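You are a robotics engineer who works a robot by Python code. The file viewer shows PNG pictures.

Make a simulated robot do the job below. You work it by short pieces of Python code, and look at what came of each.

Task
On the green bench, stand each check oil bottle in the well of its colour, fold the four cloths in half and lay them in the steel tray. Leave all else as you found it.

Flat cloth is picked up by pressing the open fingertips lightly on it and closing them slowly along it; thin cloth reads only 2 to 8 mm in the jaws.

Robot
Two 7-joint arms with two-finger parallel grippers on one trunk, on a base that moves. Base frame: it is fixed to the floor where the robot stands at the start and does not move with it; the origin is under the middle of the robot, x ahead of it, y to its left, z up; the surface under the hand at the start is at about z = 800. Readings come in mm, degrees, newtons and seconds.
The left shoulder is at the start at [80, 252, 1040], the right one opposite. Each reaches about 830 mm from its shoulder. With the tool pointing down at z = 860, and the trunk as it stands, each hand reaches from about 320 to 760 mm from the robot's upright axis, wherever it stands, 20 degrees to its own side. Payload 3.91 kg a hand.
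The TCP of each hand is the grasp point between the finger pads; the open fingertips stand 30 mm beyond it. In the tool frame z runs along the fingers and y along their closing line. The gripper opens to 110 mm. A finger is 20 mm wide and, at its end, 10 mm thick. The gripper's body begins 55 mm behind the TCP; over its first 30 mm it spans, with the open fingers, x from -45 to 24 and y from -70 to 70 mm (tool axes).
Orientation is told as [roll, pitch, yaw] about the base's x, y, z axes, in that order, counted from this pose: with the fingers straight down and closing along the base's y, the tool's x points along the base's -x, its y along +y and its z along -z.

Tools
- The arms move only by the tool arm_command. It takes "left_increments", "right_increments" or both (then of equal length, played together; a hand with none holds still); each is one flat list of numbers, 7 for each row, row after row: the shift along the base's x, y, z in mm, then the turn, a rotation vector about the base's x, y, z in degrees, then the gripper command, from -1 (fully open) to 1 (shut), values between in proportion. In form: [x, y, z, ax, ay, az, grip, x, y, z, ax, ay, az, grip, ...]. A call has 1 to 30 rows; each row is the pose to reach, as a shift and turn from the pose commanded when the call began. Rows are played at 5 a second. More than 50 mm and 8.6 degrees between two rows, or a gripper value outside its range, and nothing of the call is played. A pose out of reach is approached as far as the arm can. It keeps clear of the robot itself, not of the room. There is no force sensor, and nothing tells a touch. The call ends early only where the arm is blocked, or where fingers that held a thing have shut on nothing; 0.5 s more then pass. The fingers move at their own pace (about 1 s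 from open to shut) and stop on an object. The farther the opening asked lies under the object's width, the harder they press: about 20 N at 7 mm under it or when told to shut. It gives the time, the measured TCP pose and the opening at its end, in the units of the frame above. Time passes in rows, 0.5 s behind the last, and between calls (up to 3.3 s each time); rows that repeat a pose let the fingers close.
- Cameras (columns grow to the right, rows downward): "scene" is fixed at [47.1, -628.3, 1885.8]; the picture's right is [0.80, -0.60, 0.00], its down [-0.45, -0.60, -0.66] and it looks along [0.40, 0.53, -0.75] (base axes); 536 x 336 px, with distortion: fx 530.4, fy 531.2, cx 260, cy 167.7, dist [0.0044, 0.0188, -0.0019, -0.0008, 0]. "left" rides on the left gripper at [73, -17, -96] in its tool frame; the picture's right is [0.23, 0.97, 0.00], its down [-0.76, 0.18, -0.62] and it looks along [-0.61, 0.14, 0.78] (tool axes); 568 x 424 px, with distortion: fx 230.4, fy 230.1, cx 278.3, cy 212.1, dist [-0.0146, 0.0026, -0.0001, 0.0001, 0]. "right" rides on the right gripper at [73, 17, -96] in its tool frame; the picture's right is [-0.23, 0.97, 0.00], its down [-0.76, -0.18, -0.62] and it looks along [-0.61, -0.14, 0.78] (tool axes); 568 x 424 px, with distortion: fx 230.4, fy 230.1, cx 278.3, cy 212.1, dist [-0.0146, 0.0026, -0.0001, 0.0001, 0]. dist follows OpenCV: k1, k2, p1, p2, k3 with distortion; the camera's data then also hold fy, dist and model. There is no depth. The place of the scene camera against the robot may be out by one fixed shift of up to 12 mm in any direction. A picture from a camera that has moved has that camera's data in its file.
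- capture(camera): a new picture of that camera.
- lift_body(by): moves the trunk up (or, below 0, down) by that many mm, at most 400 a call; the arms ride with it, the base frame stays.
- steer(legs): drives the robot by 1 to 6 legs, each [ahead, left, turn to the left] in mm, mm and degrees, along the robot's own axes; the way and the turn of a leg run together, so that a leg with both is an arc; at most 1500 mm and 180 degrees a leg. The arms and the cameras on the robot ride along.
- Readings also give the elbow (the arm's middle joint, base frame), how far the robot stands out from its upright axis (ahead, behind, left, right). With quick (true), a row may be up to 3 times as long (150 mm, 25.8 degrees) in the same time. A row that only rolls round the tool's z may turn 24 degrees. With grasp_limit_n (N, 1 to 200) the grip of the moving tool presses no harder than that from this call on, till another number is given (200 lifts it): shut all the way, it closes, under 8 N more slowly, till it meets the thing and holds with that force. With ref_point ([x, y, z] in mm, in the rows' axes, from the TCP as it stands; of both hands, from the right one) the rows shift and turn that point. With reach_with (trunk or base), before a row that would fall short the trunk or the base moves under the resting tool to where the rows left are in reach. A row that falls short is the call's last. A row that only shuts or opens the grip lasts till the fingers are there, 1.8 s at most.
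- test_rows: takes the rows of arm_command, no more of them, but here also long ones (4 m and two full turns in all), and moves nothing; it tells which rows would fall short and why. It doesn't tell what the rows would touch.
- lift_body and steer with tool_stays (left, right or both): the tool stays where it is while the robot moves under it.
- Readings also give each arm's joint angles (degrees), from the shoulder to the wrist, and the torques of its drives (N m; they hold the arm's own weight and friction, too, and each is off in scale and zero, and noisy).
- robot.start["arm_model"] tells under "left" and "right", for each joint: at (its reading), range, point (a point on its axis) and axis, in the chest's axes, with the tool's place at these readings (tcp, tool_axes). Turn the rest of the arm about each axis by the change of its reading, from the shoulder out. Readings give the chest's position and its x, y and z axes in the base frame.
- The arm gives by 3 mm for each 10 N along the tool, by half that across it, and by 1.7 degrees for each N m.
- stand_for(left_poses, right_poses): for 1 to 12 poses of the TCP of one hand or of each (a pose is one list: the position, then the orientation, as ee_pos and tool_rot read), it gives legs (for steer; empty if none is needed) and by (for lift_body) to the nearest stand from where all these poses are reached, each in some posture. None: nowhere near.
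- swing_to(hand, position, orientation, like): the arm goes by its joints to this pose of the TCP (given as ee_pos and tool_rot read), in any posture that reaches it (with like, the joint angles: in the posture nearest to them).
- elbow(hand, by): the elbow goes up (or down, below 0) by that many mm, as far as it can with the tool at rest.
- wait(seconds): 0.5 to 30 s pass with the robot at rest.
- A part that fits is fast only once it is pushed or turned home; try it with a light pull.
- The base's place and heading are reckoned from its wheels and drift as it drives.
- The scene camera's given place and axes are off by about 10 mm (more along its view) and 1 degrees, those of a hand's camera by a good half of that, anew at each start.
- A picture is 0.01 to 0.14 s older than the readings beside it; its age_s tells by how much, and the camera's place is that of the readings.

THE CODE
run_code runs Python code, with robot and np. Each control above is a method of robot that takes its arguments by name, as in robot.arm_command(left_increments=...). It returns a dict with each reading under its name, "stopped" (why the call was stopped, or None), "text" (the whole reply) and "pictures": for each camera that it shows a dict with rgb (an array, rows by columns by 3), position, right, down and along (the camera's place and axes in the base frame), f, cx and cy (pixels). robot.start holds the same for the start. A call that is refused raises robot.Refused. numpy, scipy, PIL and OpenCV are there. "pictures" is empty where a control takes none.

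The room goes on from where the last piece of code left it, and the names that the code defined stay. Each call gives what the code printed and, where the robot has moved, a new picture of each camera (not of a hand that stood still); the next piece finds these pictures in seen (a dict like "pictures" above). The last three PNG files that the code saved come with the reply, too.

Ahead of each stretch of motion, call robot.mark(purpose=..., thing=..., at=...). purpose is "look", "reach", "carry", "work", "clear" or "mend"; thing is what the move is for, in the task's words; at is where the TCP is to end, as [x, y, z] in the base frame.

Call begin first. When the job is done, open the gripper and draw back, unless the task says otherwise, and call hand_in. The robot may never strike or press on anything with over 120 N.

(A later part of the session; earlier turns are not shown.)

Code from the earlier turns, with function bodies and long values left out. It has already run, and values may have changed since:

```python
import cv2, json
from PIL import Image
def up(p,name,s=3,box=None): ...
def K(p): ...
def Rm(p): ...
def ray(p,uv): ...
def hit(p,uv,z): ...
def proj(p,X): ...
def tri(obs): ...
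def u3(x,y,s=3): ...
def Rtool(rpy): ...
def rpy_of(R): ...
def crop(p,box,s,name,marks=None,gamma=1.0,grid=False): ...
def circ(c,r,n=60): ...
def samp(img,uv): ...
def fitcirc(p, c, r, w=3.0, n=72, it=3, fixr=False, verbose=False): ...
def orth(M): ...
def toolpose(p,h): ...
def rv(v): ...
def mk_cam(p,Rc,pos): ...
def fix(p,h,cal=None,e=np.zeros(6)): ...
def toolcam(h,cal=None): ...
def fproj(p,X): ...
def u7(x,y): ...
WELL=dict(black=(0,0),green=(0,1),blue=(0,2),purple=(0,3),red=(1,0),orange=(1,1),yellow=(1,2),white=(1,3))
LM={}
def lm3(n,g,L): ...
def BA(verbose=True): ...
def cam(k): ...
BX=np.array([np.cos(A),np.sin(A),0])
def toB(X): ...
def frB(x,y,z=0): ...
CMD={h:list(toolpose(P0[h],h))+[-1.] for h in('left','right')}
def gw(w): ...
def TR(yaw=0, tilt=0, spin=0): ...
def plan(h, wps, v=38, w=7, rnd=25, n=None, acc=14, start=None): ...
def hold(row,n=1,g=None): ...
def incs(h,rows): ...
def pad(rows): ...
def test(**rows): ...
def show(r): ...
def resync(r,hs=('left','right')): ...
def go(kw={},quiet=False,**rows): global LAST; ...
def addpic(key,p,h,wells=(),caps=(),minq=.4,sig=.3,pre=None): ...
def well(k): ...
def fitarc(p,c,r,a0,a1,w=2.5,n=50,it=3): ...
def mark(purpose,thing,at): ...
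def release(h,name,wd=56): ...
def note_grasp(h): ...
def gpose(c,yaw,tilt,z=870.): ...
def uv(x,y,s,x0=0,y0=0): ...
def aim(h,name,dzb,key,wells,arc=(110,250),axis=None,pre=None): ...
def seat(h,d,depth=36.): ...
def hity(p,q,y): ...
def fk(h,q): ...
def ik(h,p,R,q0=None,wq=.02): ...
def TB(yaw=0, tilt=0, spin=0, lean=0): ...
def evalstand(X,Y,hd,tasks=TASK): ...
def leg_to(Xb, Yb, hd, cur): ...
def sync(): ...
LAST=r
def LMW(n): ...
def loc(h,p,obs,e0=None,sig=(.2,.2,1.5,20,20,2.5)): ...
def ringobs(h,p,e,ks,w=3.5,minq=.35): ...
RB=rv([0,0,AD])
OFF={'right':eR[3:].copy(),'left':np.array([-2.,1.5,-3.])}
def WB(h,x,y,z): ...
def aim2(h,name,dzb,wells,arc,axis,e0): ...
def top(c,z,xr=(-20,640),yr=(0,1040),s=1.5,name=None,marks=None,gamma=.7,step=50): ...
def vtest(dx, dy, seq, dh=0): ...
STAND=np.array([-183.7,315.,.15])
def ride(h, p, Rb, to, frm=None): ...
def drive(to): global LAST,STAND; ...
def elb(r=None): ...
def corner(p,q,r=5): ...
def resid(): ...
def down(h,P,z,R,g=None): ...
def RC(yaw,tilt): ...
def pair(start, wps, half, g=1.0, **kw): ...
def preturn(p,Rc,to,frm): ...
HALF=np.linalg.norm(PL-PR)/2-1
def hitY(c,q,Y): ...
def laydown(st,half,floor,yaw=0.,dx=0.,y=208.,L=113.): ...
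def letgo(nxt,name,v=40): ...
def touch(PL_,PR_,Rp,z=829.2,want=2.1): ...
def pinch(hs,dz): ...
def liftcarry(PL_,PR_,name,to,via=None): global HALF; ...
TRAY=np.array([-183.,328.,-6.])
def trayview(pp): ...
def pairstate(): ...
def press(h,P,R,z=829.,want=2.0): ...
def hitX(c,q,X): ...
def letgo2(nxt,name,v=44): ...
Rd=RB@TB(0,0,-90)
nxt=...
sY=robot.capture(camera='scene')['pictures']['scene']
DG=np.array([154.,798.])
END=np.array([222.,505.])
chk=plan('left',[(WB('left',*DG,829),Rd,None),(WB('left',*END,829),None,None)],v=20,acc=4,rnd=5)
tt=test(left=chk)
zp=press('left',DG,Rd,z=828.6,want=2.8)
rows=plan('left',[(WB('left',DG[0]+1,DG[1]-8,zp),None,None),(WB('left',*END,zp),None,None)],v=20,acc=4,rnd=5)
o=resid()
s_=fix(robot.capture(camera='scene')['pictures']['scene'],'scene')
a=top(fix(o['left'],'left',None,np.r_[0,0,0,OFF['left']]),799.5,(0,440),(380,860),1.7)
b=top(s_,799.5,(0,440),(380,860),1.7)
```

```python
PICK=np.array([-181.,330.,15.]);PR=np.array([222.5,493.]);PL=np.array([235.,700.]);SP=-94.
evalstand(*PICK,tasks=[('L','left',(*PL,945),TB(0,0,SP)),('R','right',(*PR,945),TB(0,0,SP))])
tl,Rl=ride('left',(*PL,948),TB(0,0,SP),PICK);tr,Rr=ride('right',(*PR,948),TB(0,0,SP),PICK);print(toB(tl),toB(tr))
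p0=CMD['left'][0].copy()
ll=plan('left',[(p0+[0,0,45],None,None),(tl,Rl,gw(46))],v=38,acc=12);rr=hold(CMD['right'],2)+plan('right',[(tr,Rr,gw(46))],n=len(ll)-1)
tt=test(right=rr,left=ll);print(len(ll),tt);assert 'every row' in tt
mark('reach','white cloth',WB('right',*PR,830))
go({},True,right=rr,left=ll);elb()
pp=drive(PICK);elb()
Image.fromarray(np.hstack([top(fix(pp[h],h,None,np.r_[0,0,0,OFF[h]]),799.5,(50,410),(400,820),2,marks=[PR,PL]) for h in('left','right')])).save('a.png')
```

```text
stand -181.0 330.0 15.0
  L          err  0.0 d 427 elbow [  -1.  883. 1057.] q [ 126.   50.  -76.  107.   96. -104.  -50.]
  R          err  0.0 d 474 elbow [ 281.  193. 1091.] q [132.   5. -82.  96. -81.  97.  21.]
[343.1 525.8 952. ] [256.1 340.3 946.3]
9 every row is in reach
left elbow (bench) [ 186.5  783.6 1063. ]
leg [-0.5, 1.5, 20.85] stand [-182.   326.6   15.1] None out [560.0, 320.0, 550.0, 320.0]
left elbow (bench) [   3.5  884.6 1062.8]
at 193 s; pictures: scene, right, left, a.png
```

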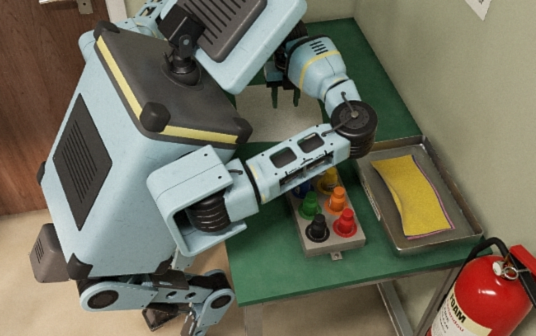

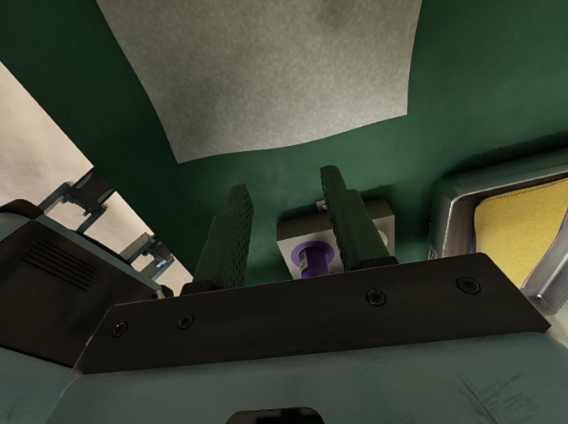

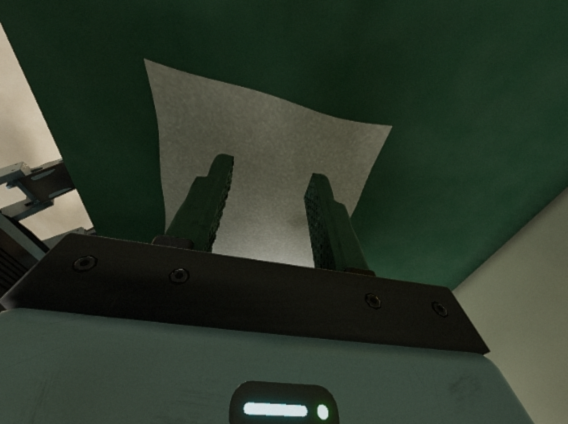

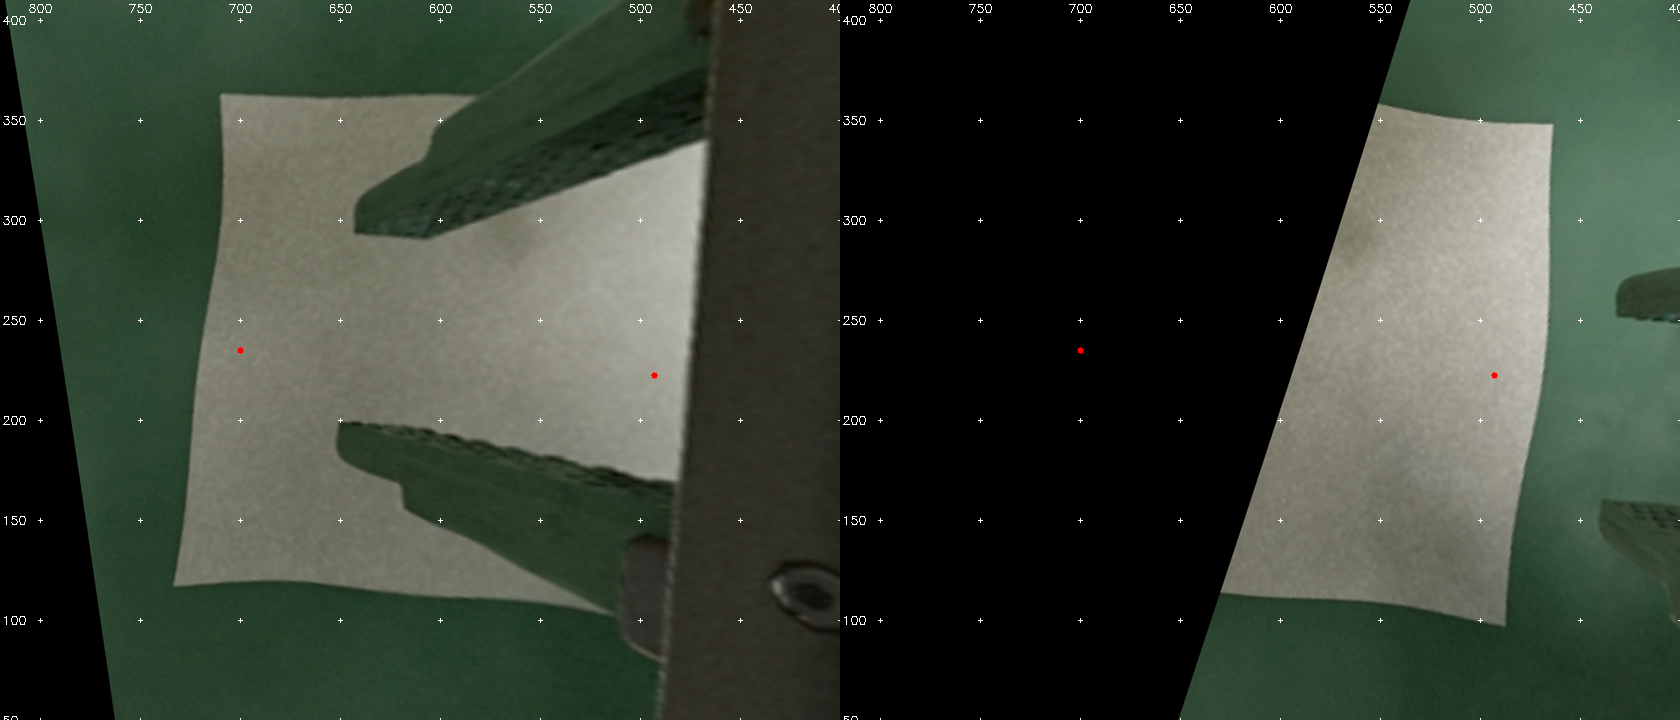

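```python
PL=np.array([238.6,697.]);PR=np.array([224.,493.]);Rp=RB@TB(0,0,-94.7)
dz,o=touch(PL,PR,Rp);print(dz);elb()
mark('work','white cloth',CMD['right'][0])
r=pinch(('left','right'),dz);o=resid()
Image.fromarray(np.vstack([crop(o[h],(30,40,520,290),2.5,None,None,.7) for h in('left','right')])).save('a.png')
```

```text
every row is in reach
left off aim (bench) [ 0.5 -0.3  2.2] tcp [239.1 696.7 831.4] w 44.5 tq [12.64, 1.51, 6.42, 0.75, 0.16, -0.15, 0.06]
right off aim (bench) [-0.1  0.   2.5] tcp [223.9 493.  831.7] w 45.5 tq [14.9, -0.55, 6.52, 1.57, 0.09, -0.44, -0.1]
{'left': np.float64(0.103590004917828), 'right': np.float64(0.4062740449708371)}
left elbow (bench) [  -4.   888.5 1013.1]
left off aim (bench) [ 0.1 -0.4  2.3] tcp [238.7 696.6 831.6] w 2.5 tq [14.0, 1.18, 7.61, 0.46, 0.05, 0.01, 0.0]
right off aim (bench) [-0.7  0.6  2.2] tcp [223.3 493.6 831.8] w 2.2 tq [15.7, 0.48, 6.86, 1.85, 0.14, 0.2, -0.08]
at 203 s; pictures: scene, right, left, a.png
```

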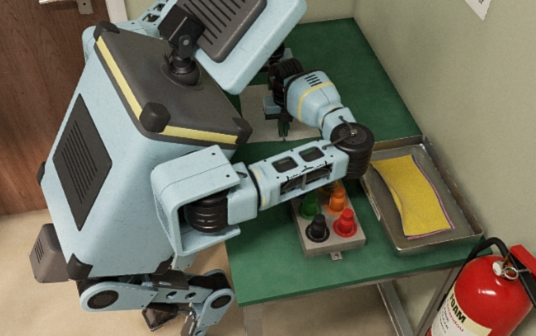

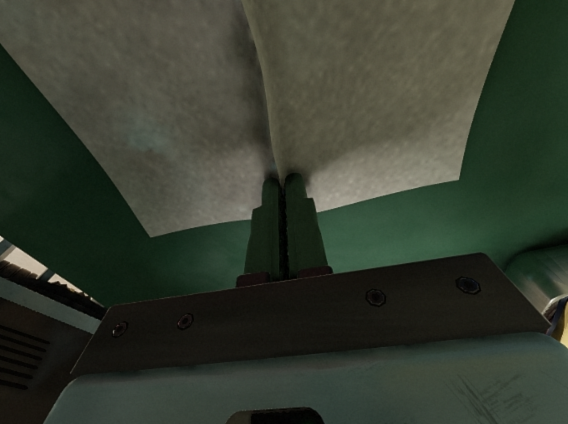

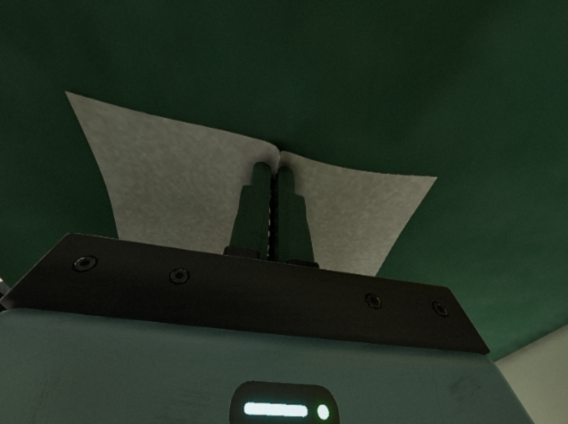

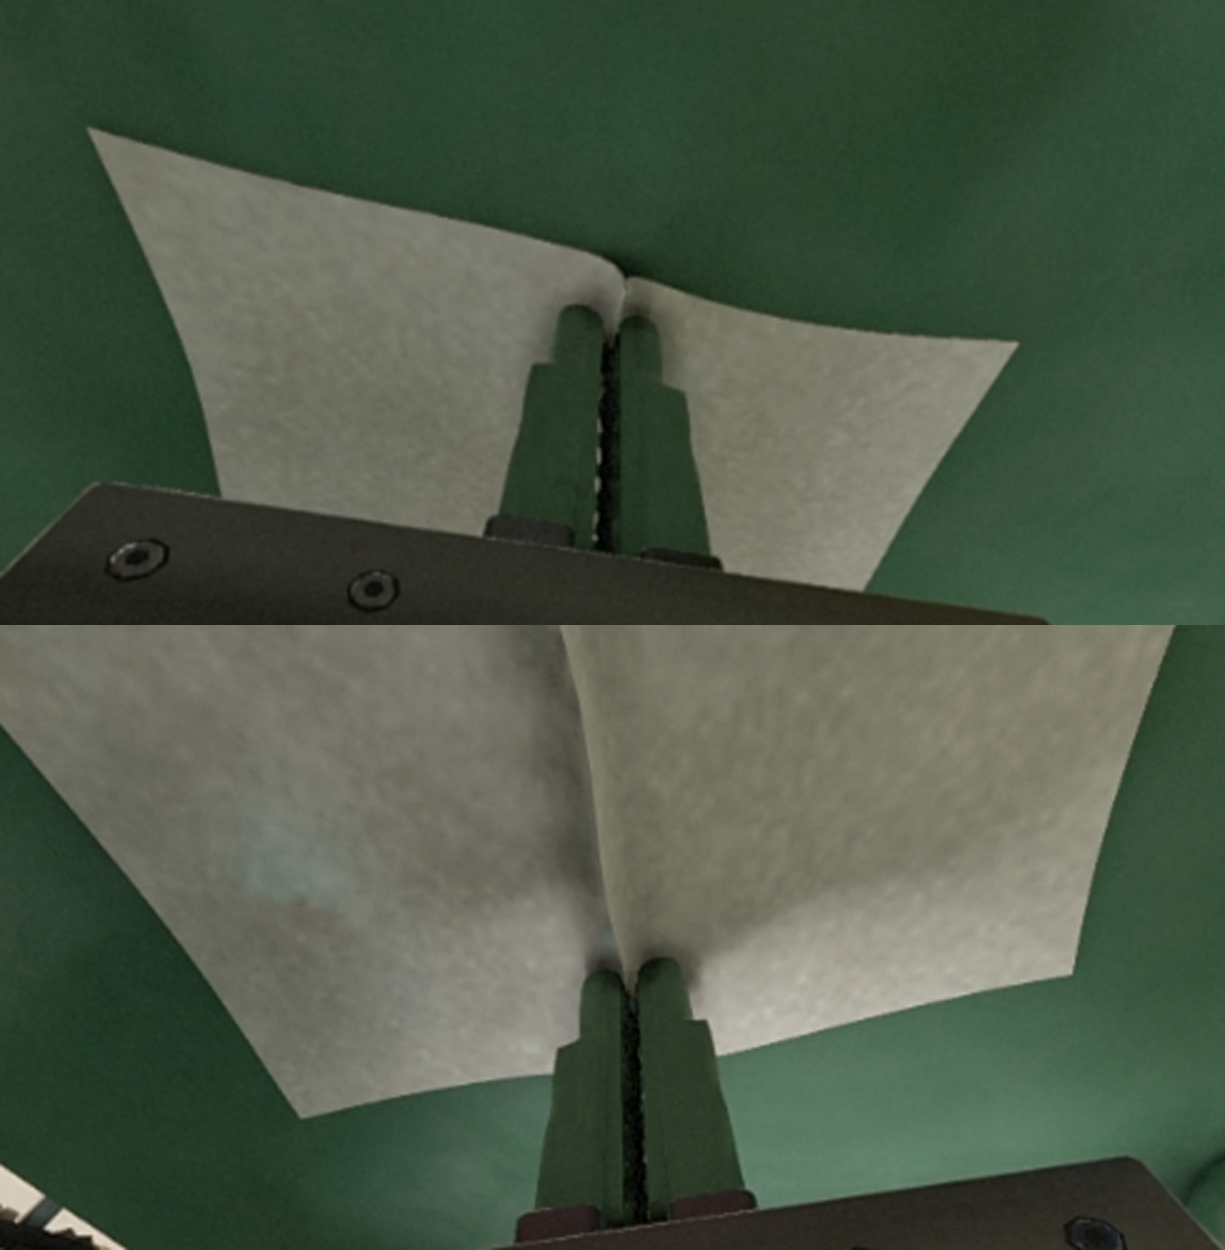

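```python
ims=[robot.capture(camera='scene')['pictures']['scene'] for _ in range(6)]
sv=dict(ims[0]);sv['rgb']=np.mean([i['rgb'] for i in ims],0).astype(np.uint8);c=fix(sv,'scene')
mk=[proj(c,[frB(441,190,z) for z in(800,810,820,830,840,850)])]
big=crop(sv,(365,140,475,255),11,None,None,.7,True)
for q in mk[0]: cv2.circle(big,(int((q[0]-365+.5)*11),int((q[1]-140+.5)*11)),3,(255,0,0),-1)
Image.fromarray(big).save('a.png')
crop(pp['right'],(420,140,568,320),6,'b.png',None,.6)
```

```text
at 203 s; pictures: a.png, b.png
```

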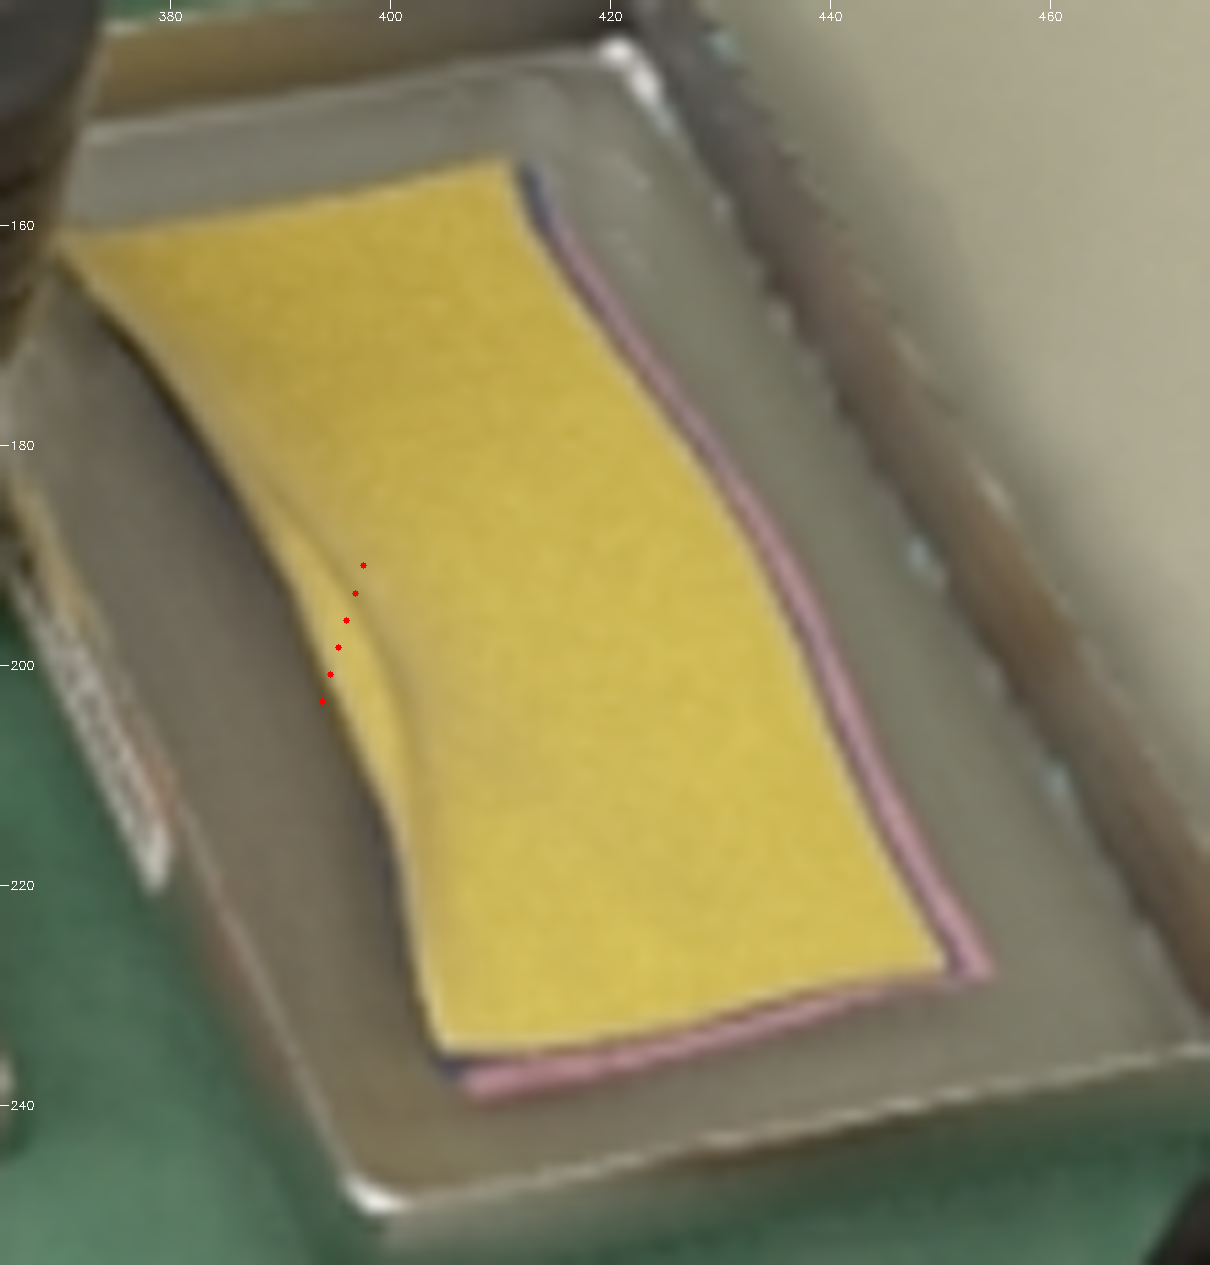

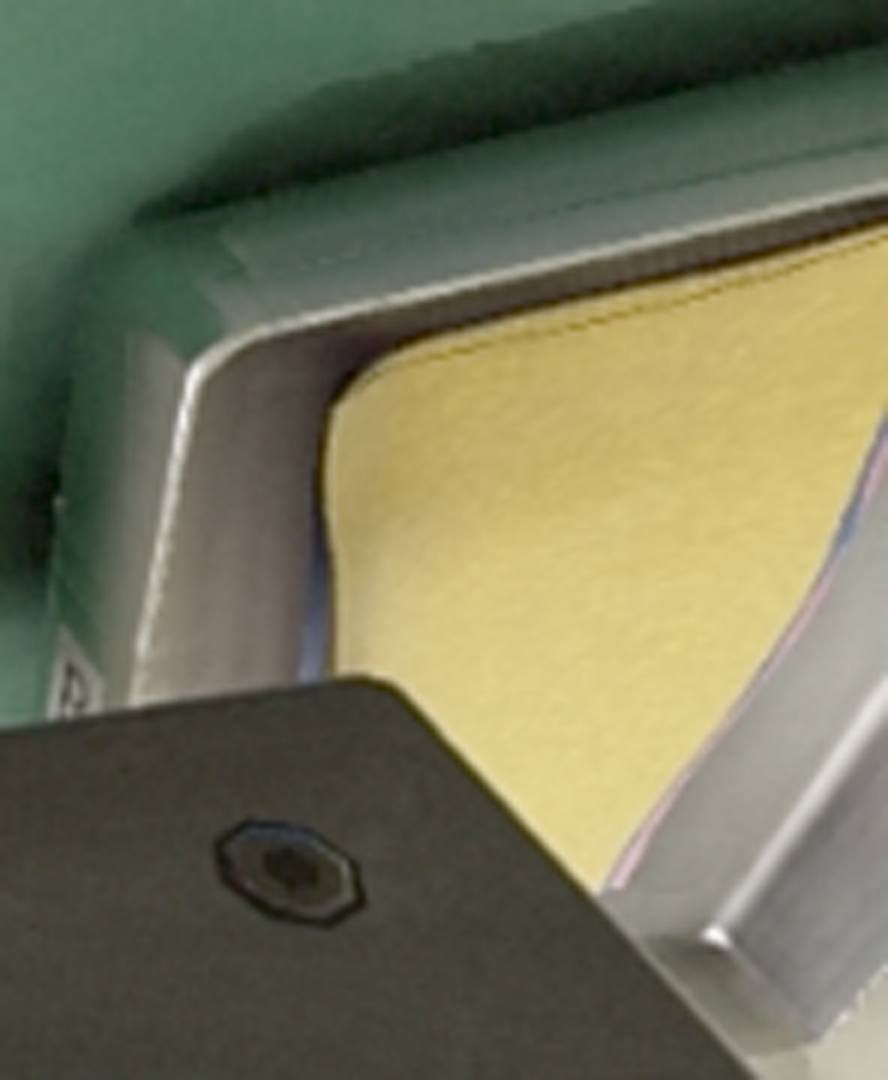

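```python
HOV=(np.array([500,212,978.]),RC(0,22))
c=np.r_[(PL+PR)/2,935.];pt=preturn(*HOV,TRAY,STAND)
liftcarry(PL,PR,'white cloth',TRAY,via=[(c*.6+pt[0]*.4+[0,10,14],RC(6,9))])
mark('carry','white cloth',WB('right',458,107,855))
pp=drive(TRAY);print(LAST['left_gripper_width'],LAST['right_gripper_width'])
trayview(pp)
```

```text
23 every row is in reach [array([-0.5, -0.9,  4.2]), array([0.5, 0.9, 3.9])]
2.4 2.2
leg [-0.9, 1.5, -21.05] stand [-183.2  332.1   -6.1] None out [720.0, 320.0, 340.0, 430.0]
2.4 2.2
left tip [497.3 314.7 977.8]
right tip [498.8 112.3 977.8]
at 210 s; pictures: scene, right, left, a.png
```

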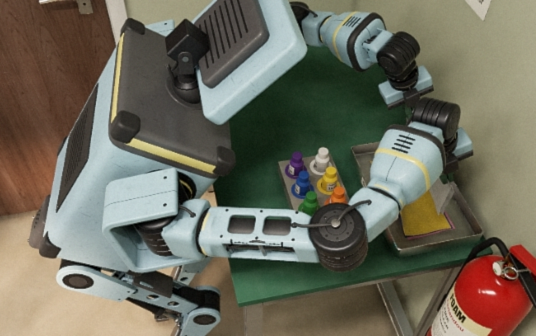

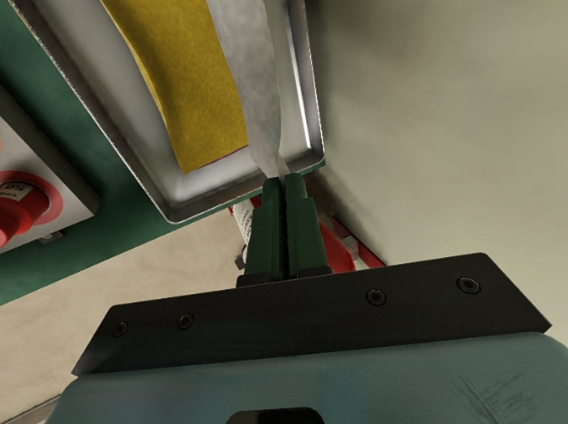

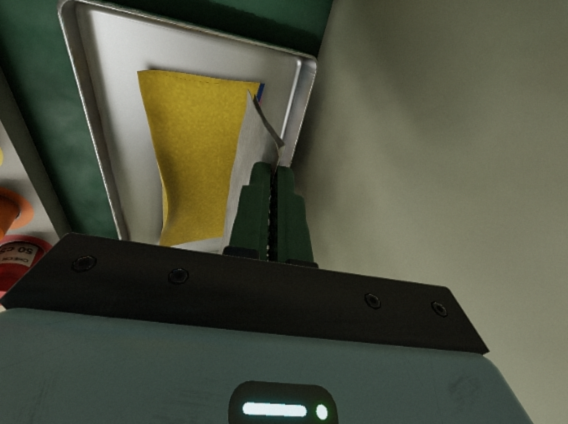

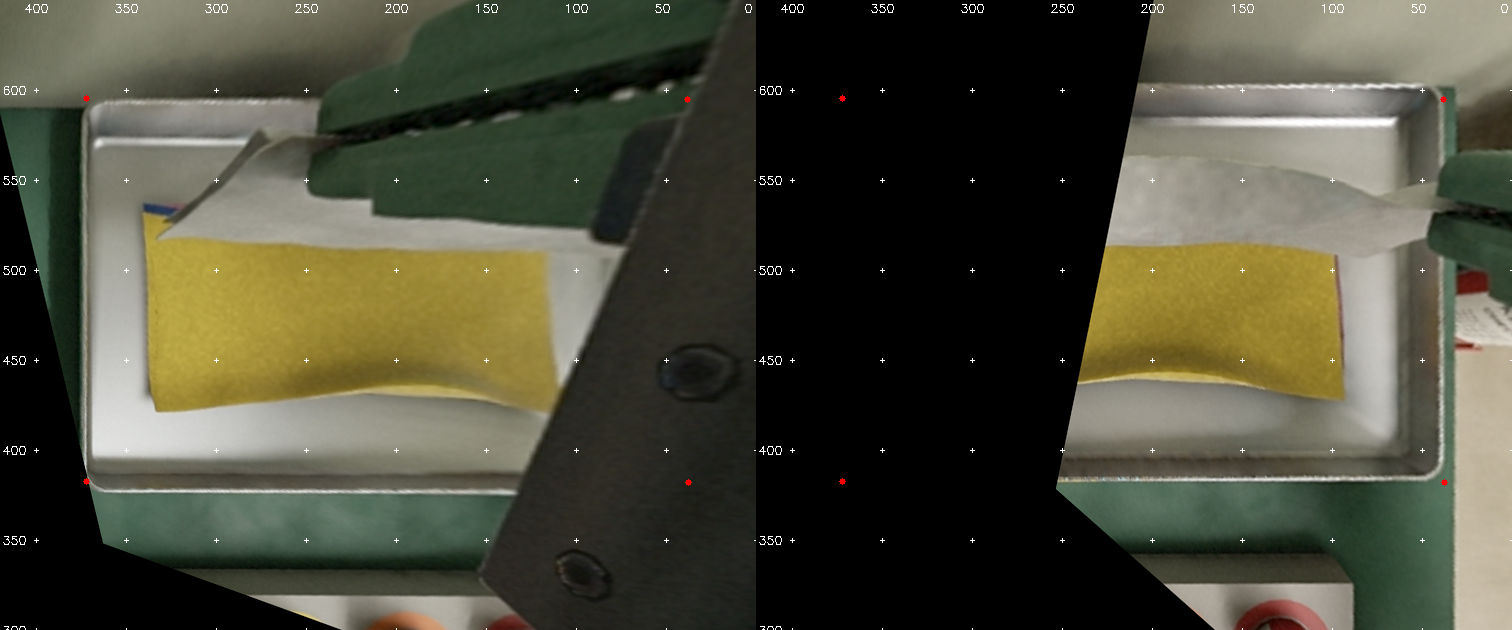

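```python
W=[((560,209,943),25),((570,209,921),27),((561,209,908),26),((537,209,889),24),((504,209,857),22),((474,209,831),22),((464,209,825),22)]
rows=pair(pairstate(),[(np.array(p,float),RC(1.5,t)) for p,t in W],HALF+.4,v=17,acc=5,w=4,rnd=9)
print([ (rows[h][0][0]-CMD[h][0]) for h in rows])
tt=test(**rows);print(len(rows['left']),tt);assert 'every row' in tt
r=go({},True,**rows);o=resid()
Image.fromarray(np.vstack([crop(o[h],(60,0,568,290),2.5,None,None,.7) for h in('left','right')])).save('a.png')
```

```text
[array([ 1.8, -0.7, -1.3]), array([ 1.6, -1.5, -1.2])]
18 every row is in reach
left off aim (bench) [-0.4 -0.5 -0.2] tcp [449.7 309.8 852.6] w 2.4 tq [19.92, -0.13, 8.8, -0.12, -0.2, 0.05, -0.06]
right off aim (bench) [-0.1 -0.6  0.3] tcp [455.3 106.4 853.1] w 2.2 tq [20.17, -0.14, 8.87, 1.48, -0.11, -0.23, -0.11]
at 214 s; pictures: scene, right, left, a.png
```

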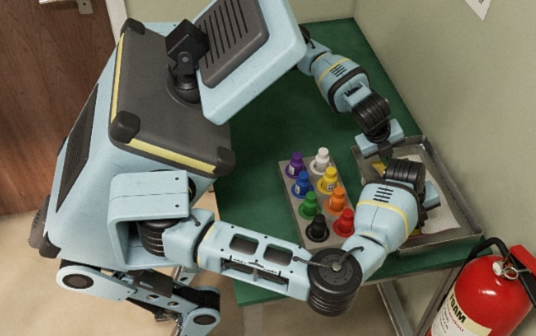

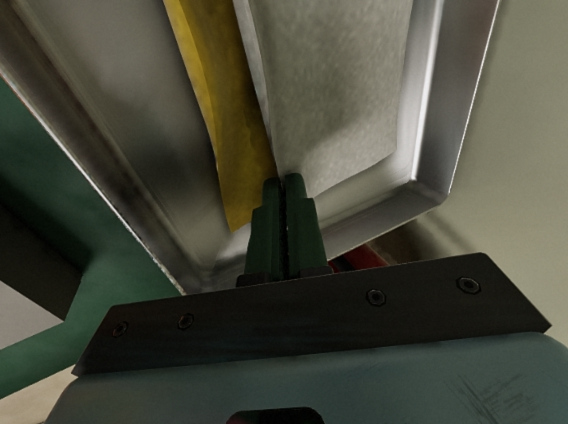

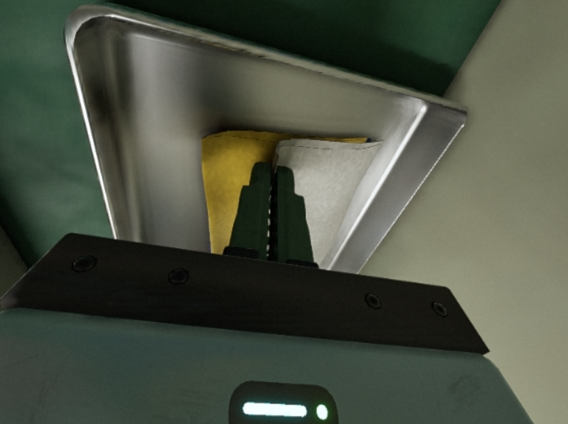

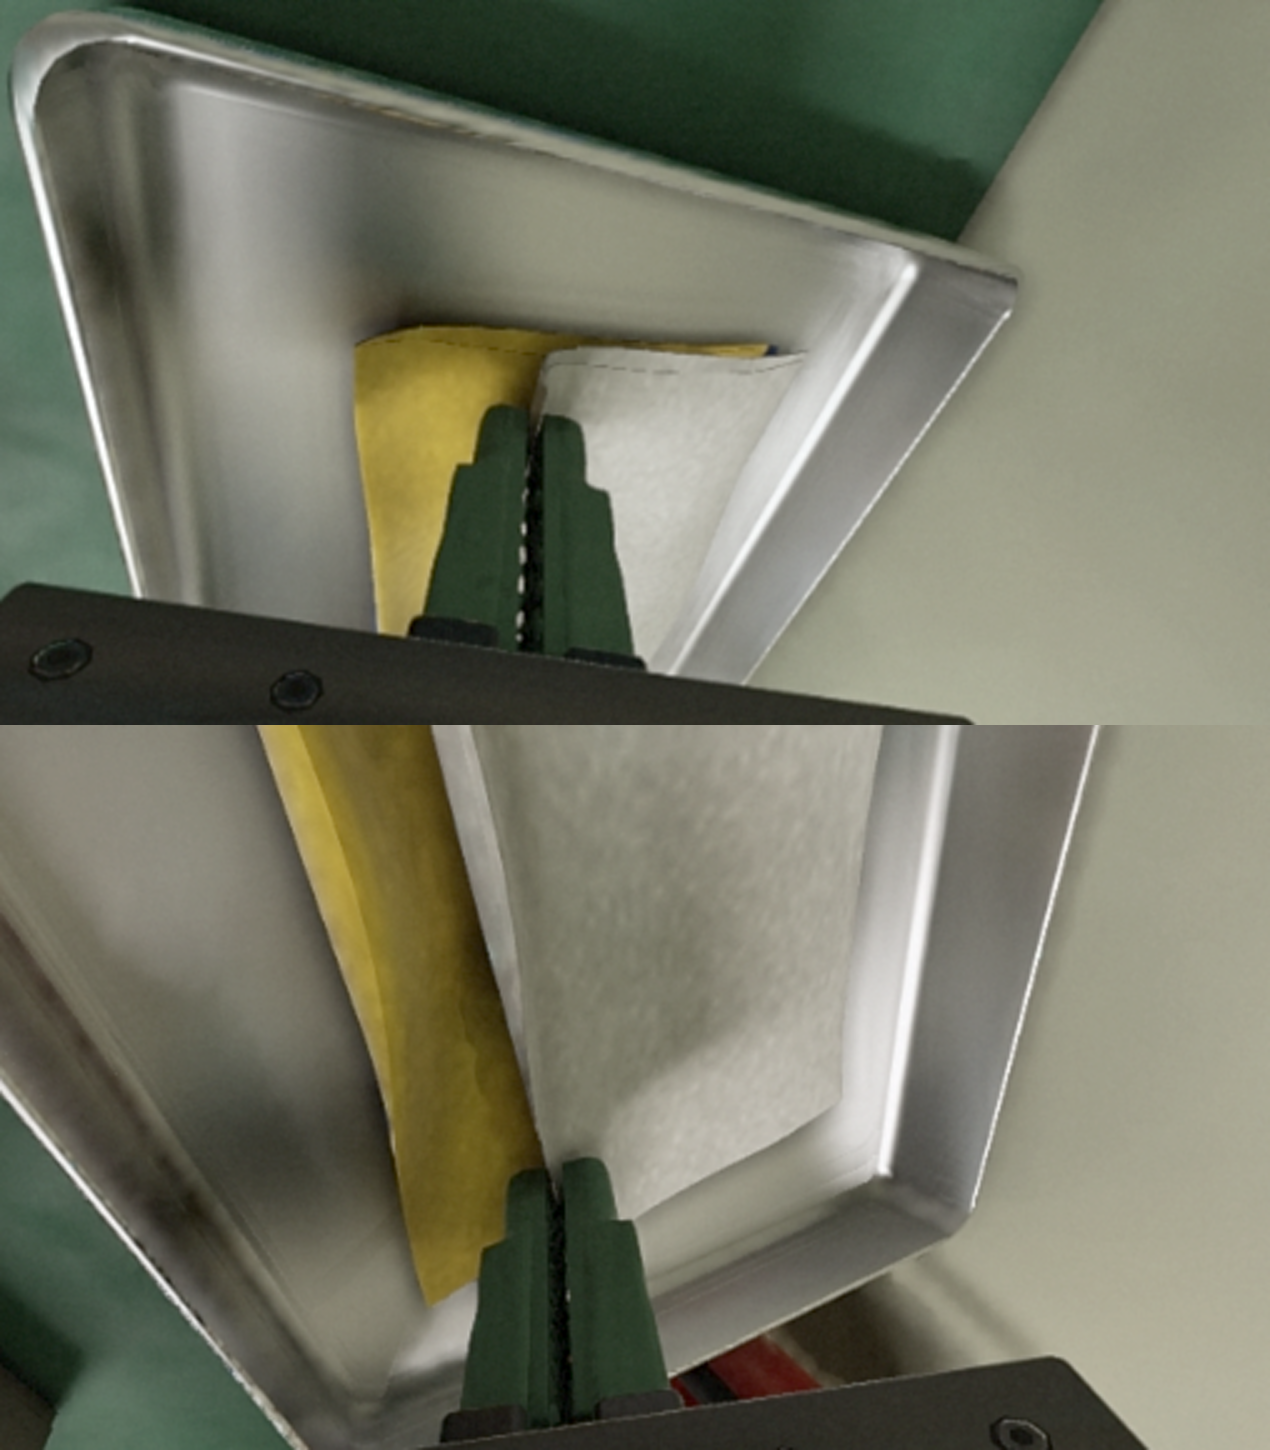

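```python
nxt={'left':[(WB('left',420,400,975),RB@TB(0,5,-90),-1.)],'right':[(WB('right',400,70,965),None,gw(70)),(WB('right',215,-25,985),RB@TB(0,0,-75),-1.)]}
rows={}
for h in('left','right'):
    p0,R_,_=CMD[h];b=[(p0+[0,0,2],R_,gw(14)),(p0+[0,0,6],R_,gw(28)),(p0+[0,0,11],R_,gw(42))]
    rows[h]=b+plan(h,[(p0+[0,0,65]-4*BX,None,None)]+nxt[h],start=b[-1],v=40,acc=9,rnd=25)
tt=test(**rows);print(len(rows['left']),len(rows['right']),tt);assert 'every row' in tt
mark('clear','white cloth',rows['right'][-1][0]);r=go({},True,**rows);o=resid()
top(fix(o['left'],'left',None,np.r_[0,0,0,OFF['left']]),813,(350,640),(20,400),3,'a.png')
ims=[robot.capture(camera='scene')['pictures']['scene'] for _ in range(5)]
sv=dict(ims[0]);sv['rgb']=np.mean([i['rgb'] for i in ims],0).astype(np.uint8);c=fix(sv,'scene')
mk=[proj(c,circ(well(k)+[0,0,58.6],12.5,14)) for k in WELL]+[proj(c,LM[n]) for n in('f_nr','f_fr','f_fl','f_nl')]
crop(sv,(265,120,500,270),6,'b.png',mk,.75,True)
```

```text
12 16 every row is in reach
left off aim (bench) [-0.  -0.5  0.1] tcp [420.  399.5 975.1] w 107.7 tq [19.79, 0.14, 8.46, -0.47, -0.14, 0.02, 0.06]
right off aim (bench) [-0.5  0.1 -0.2] tcp [214.5 -24.9 984.8] w 109.5 tq [12.48, -2.04, 7.52, -0.04, 0.24, 0.01, -0.04]
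at 218 s; pictures: scene, right, left, a.png, b.png
```

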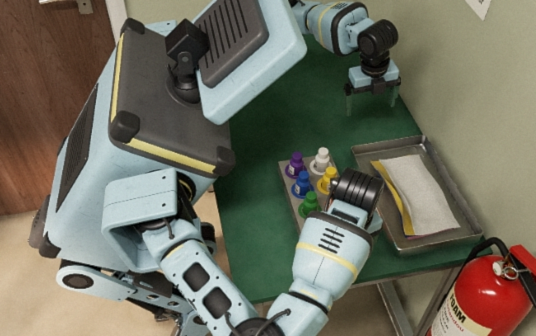

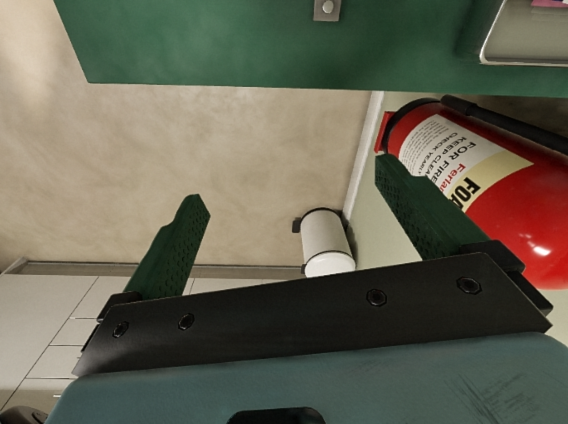

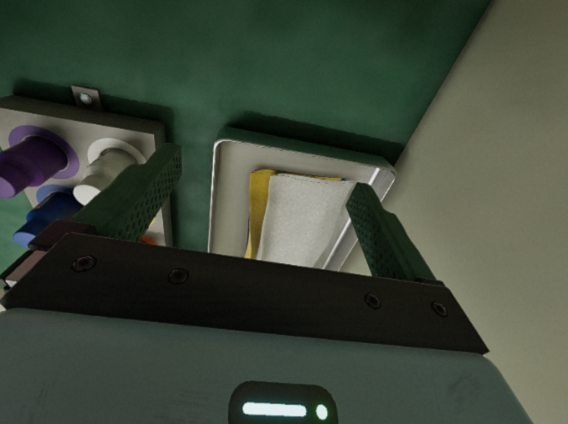

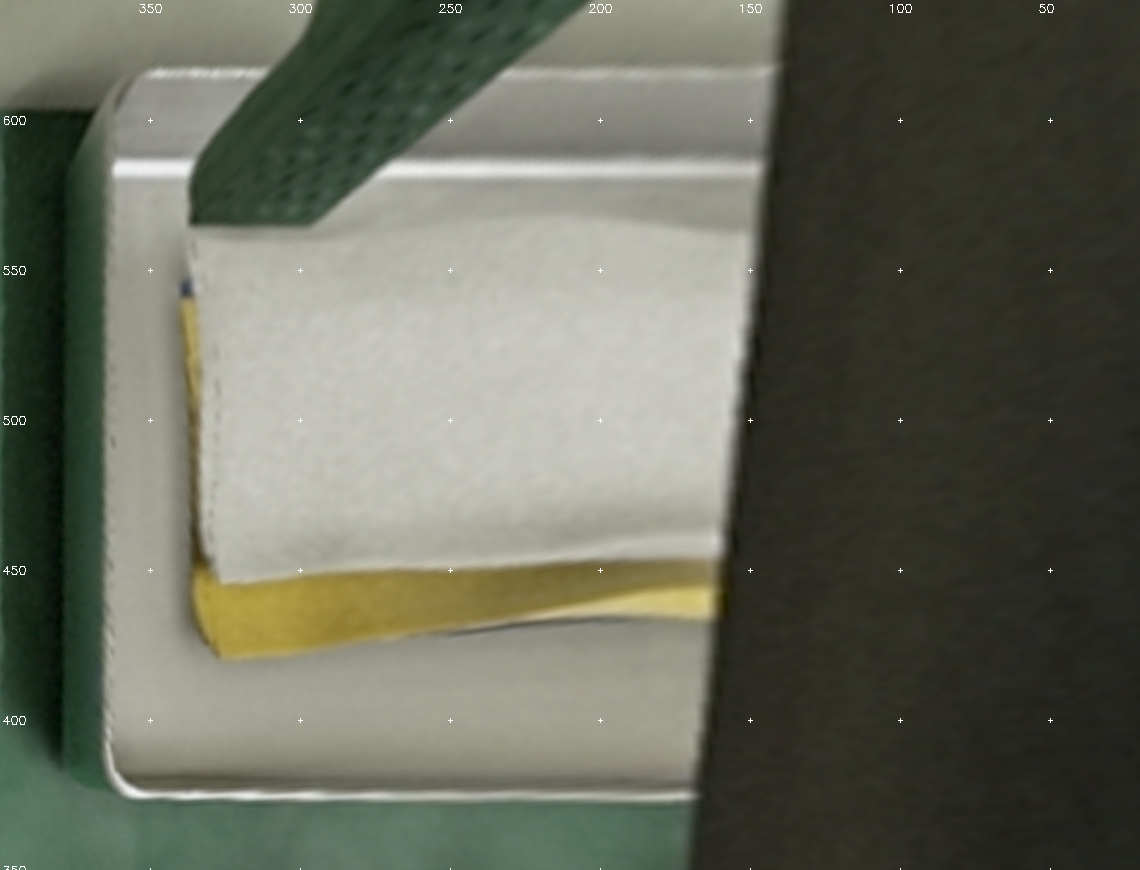

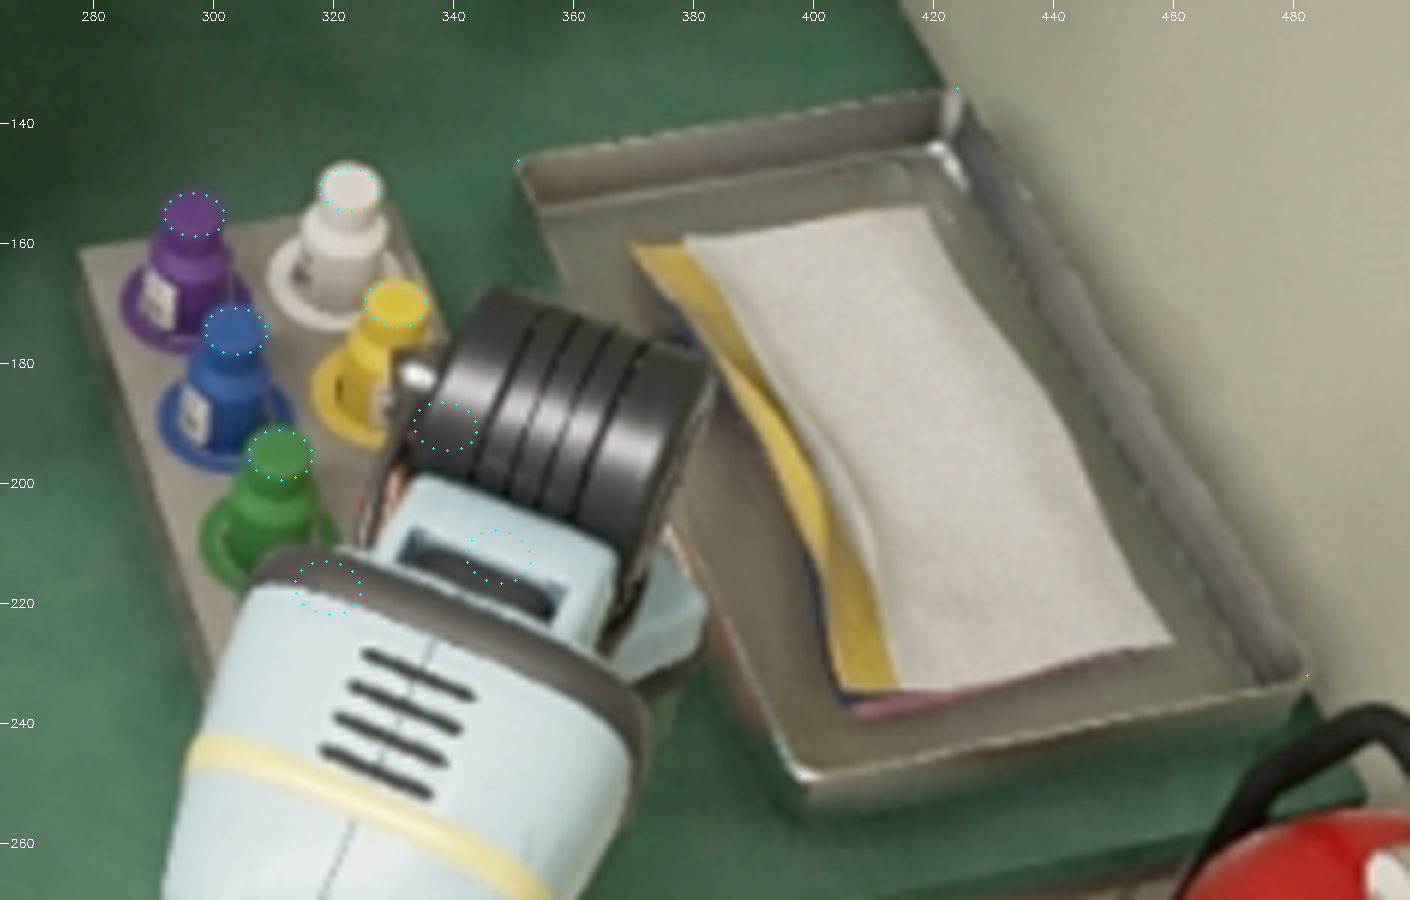

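Request:
hand_in()

```text
Handed in.
```

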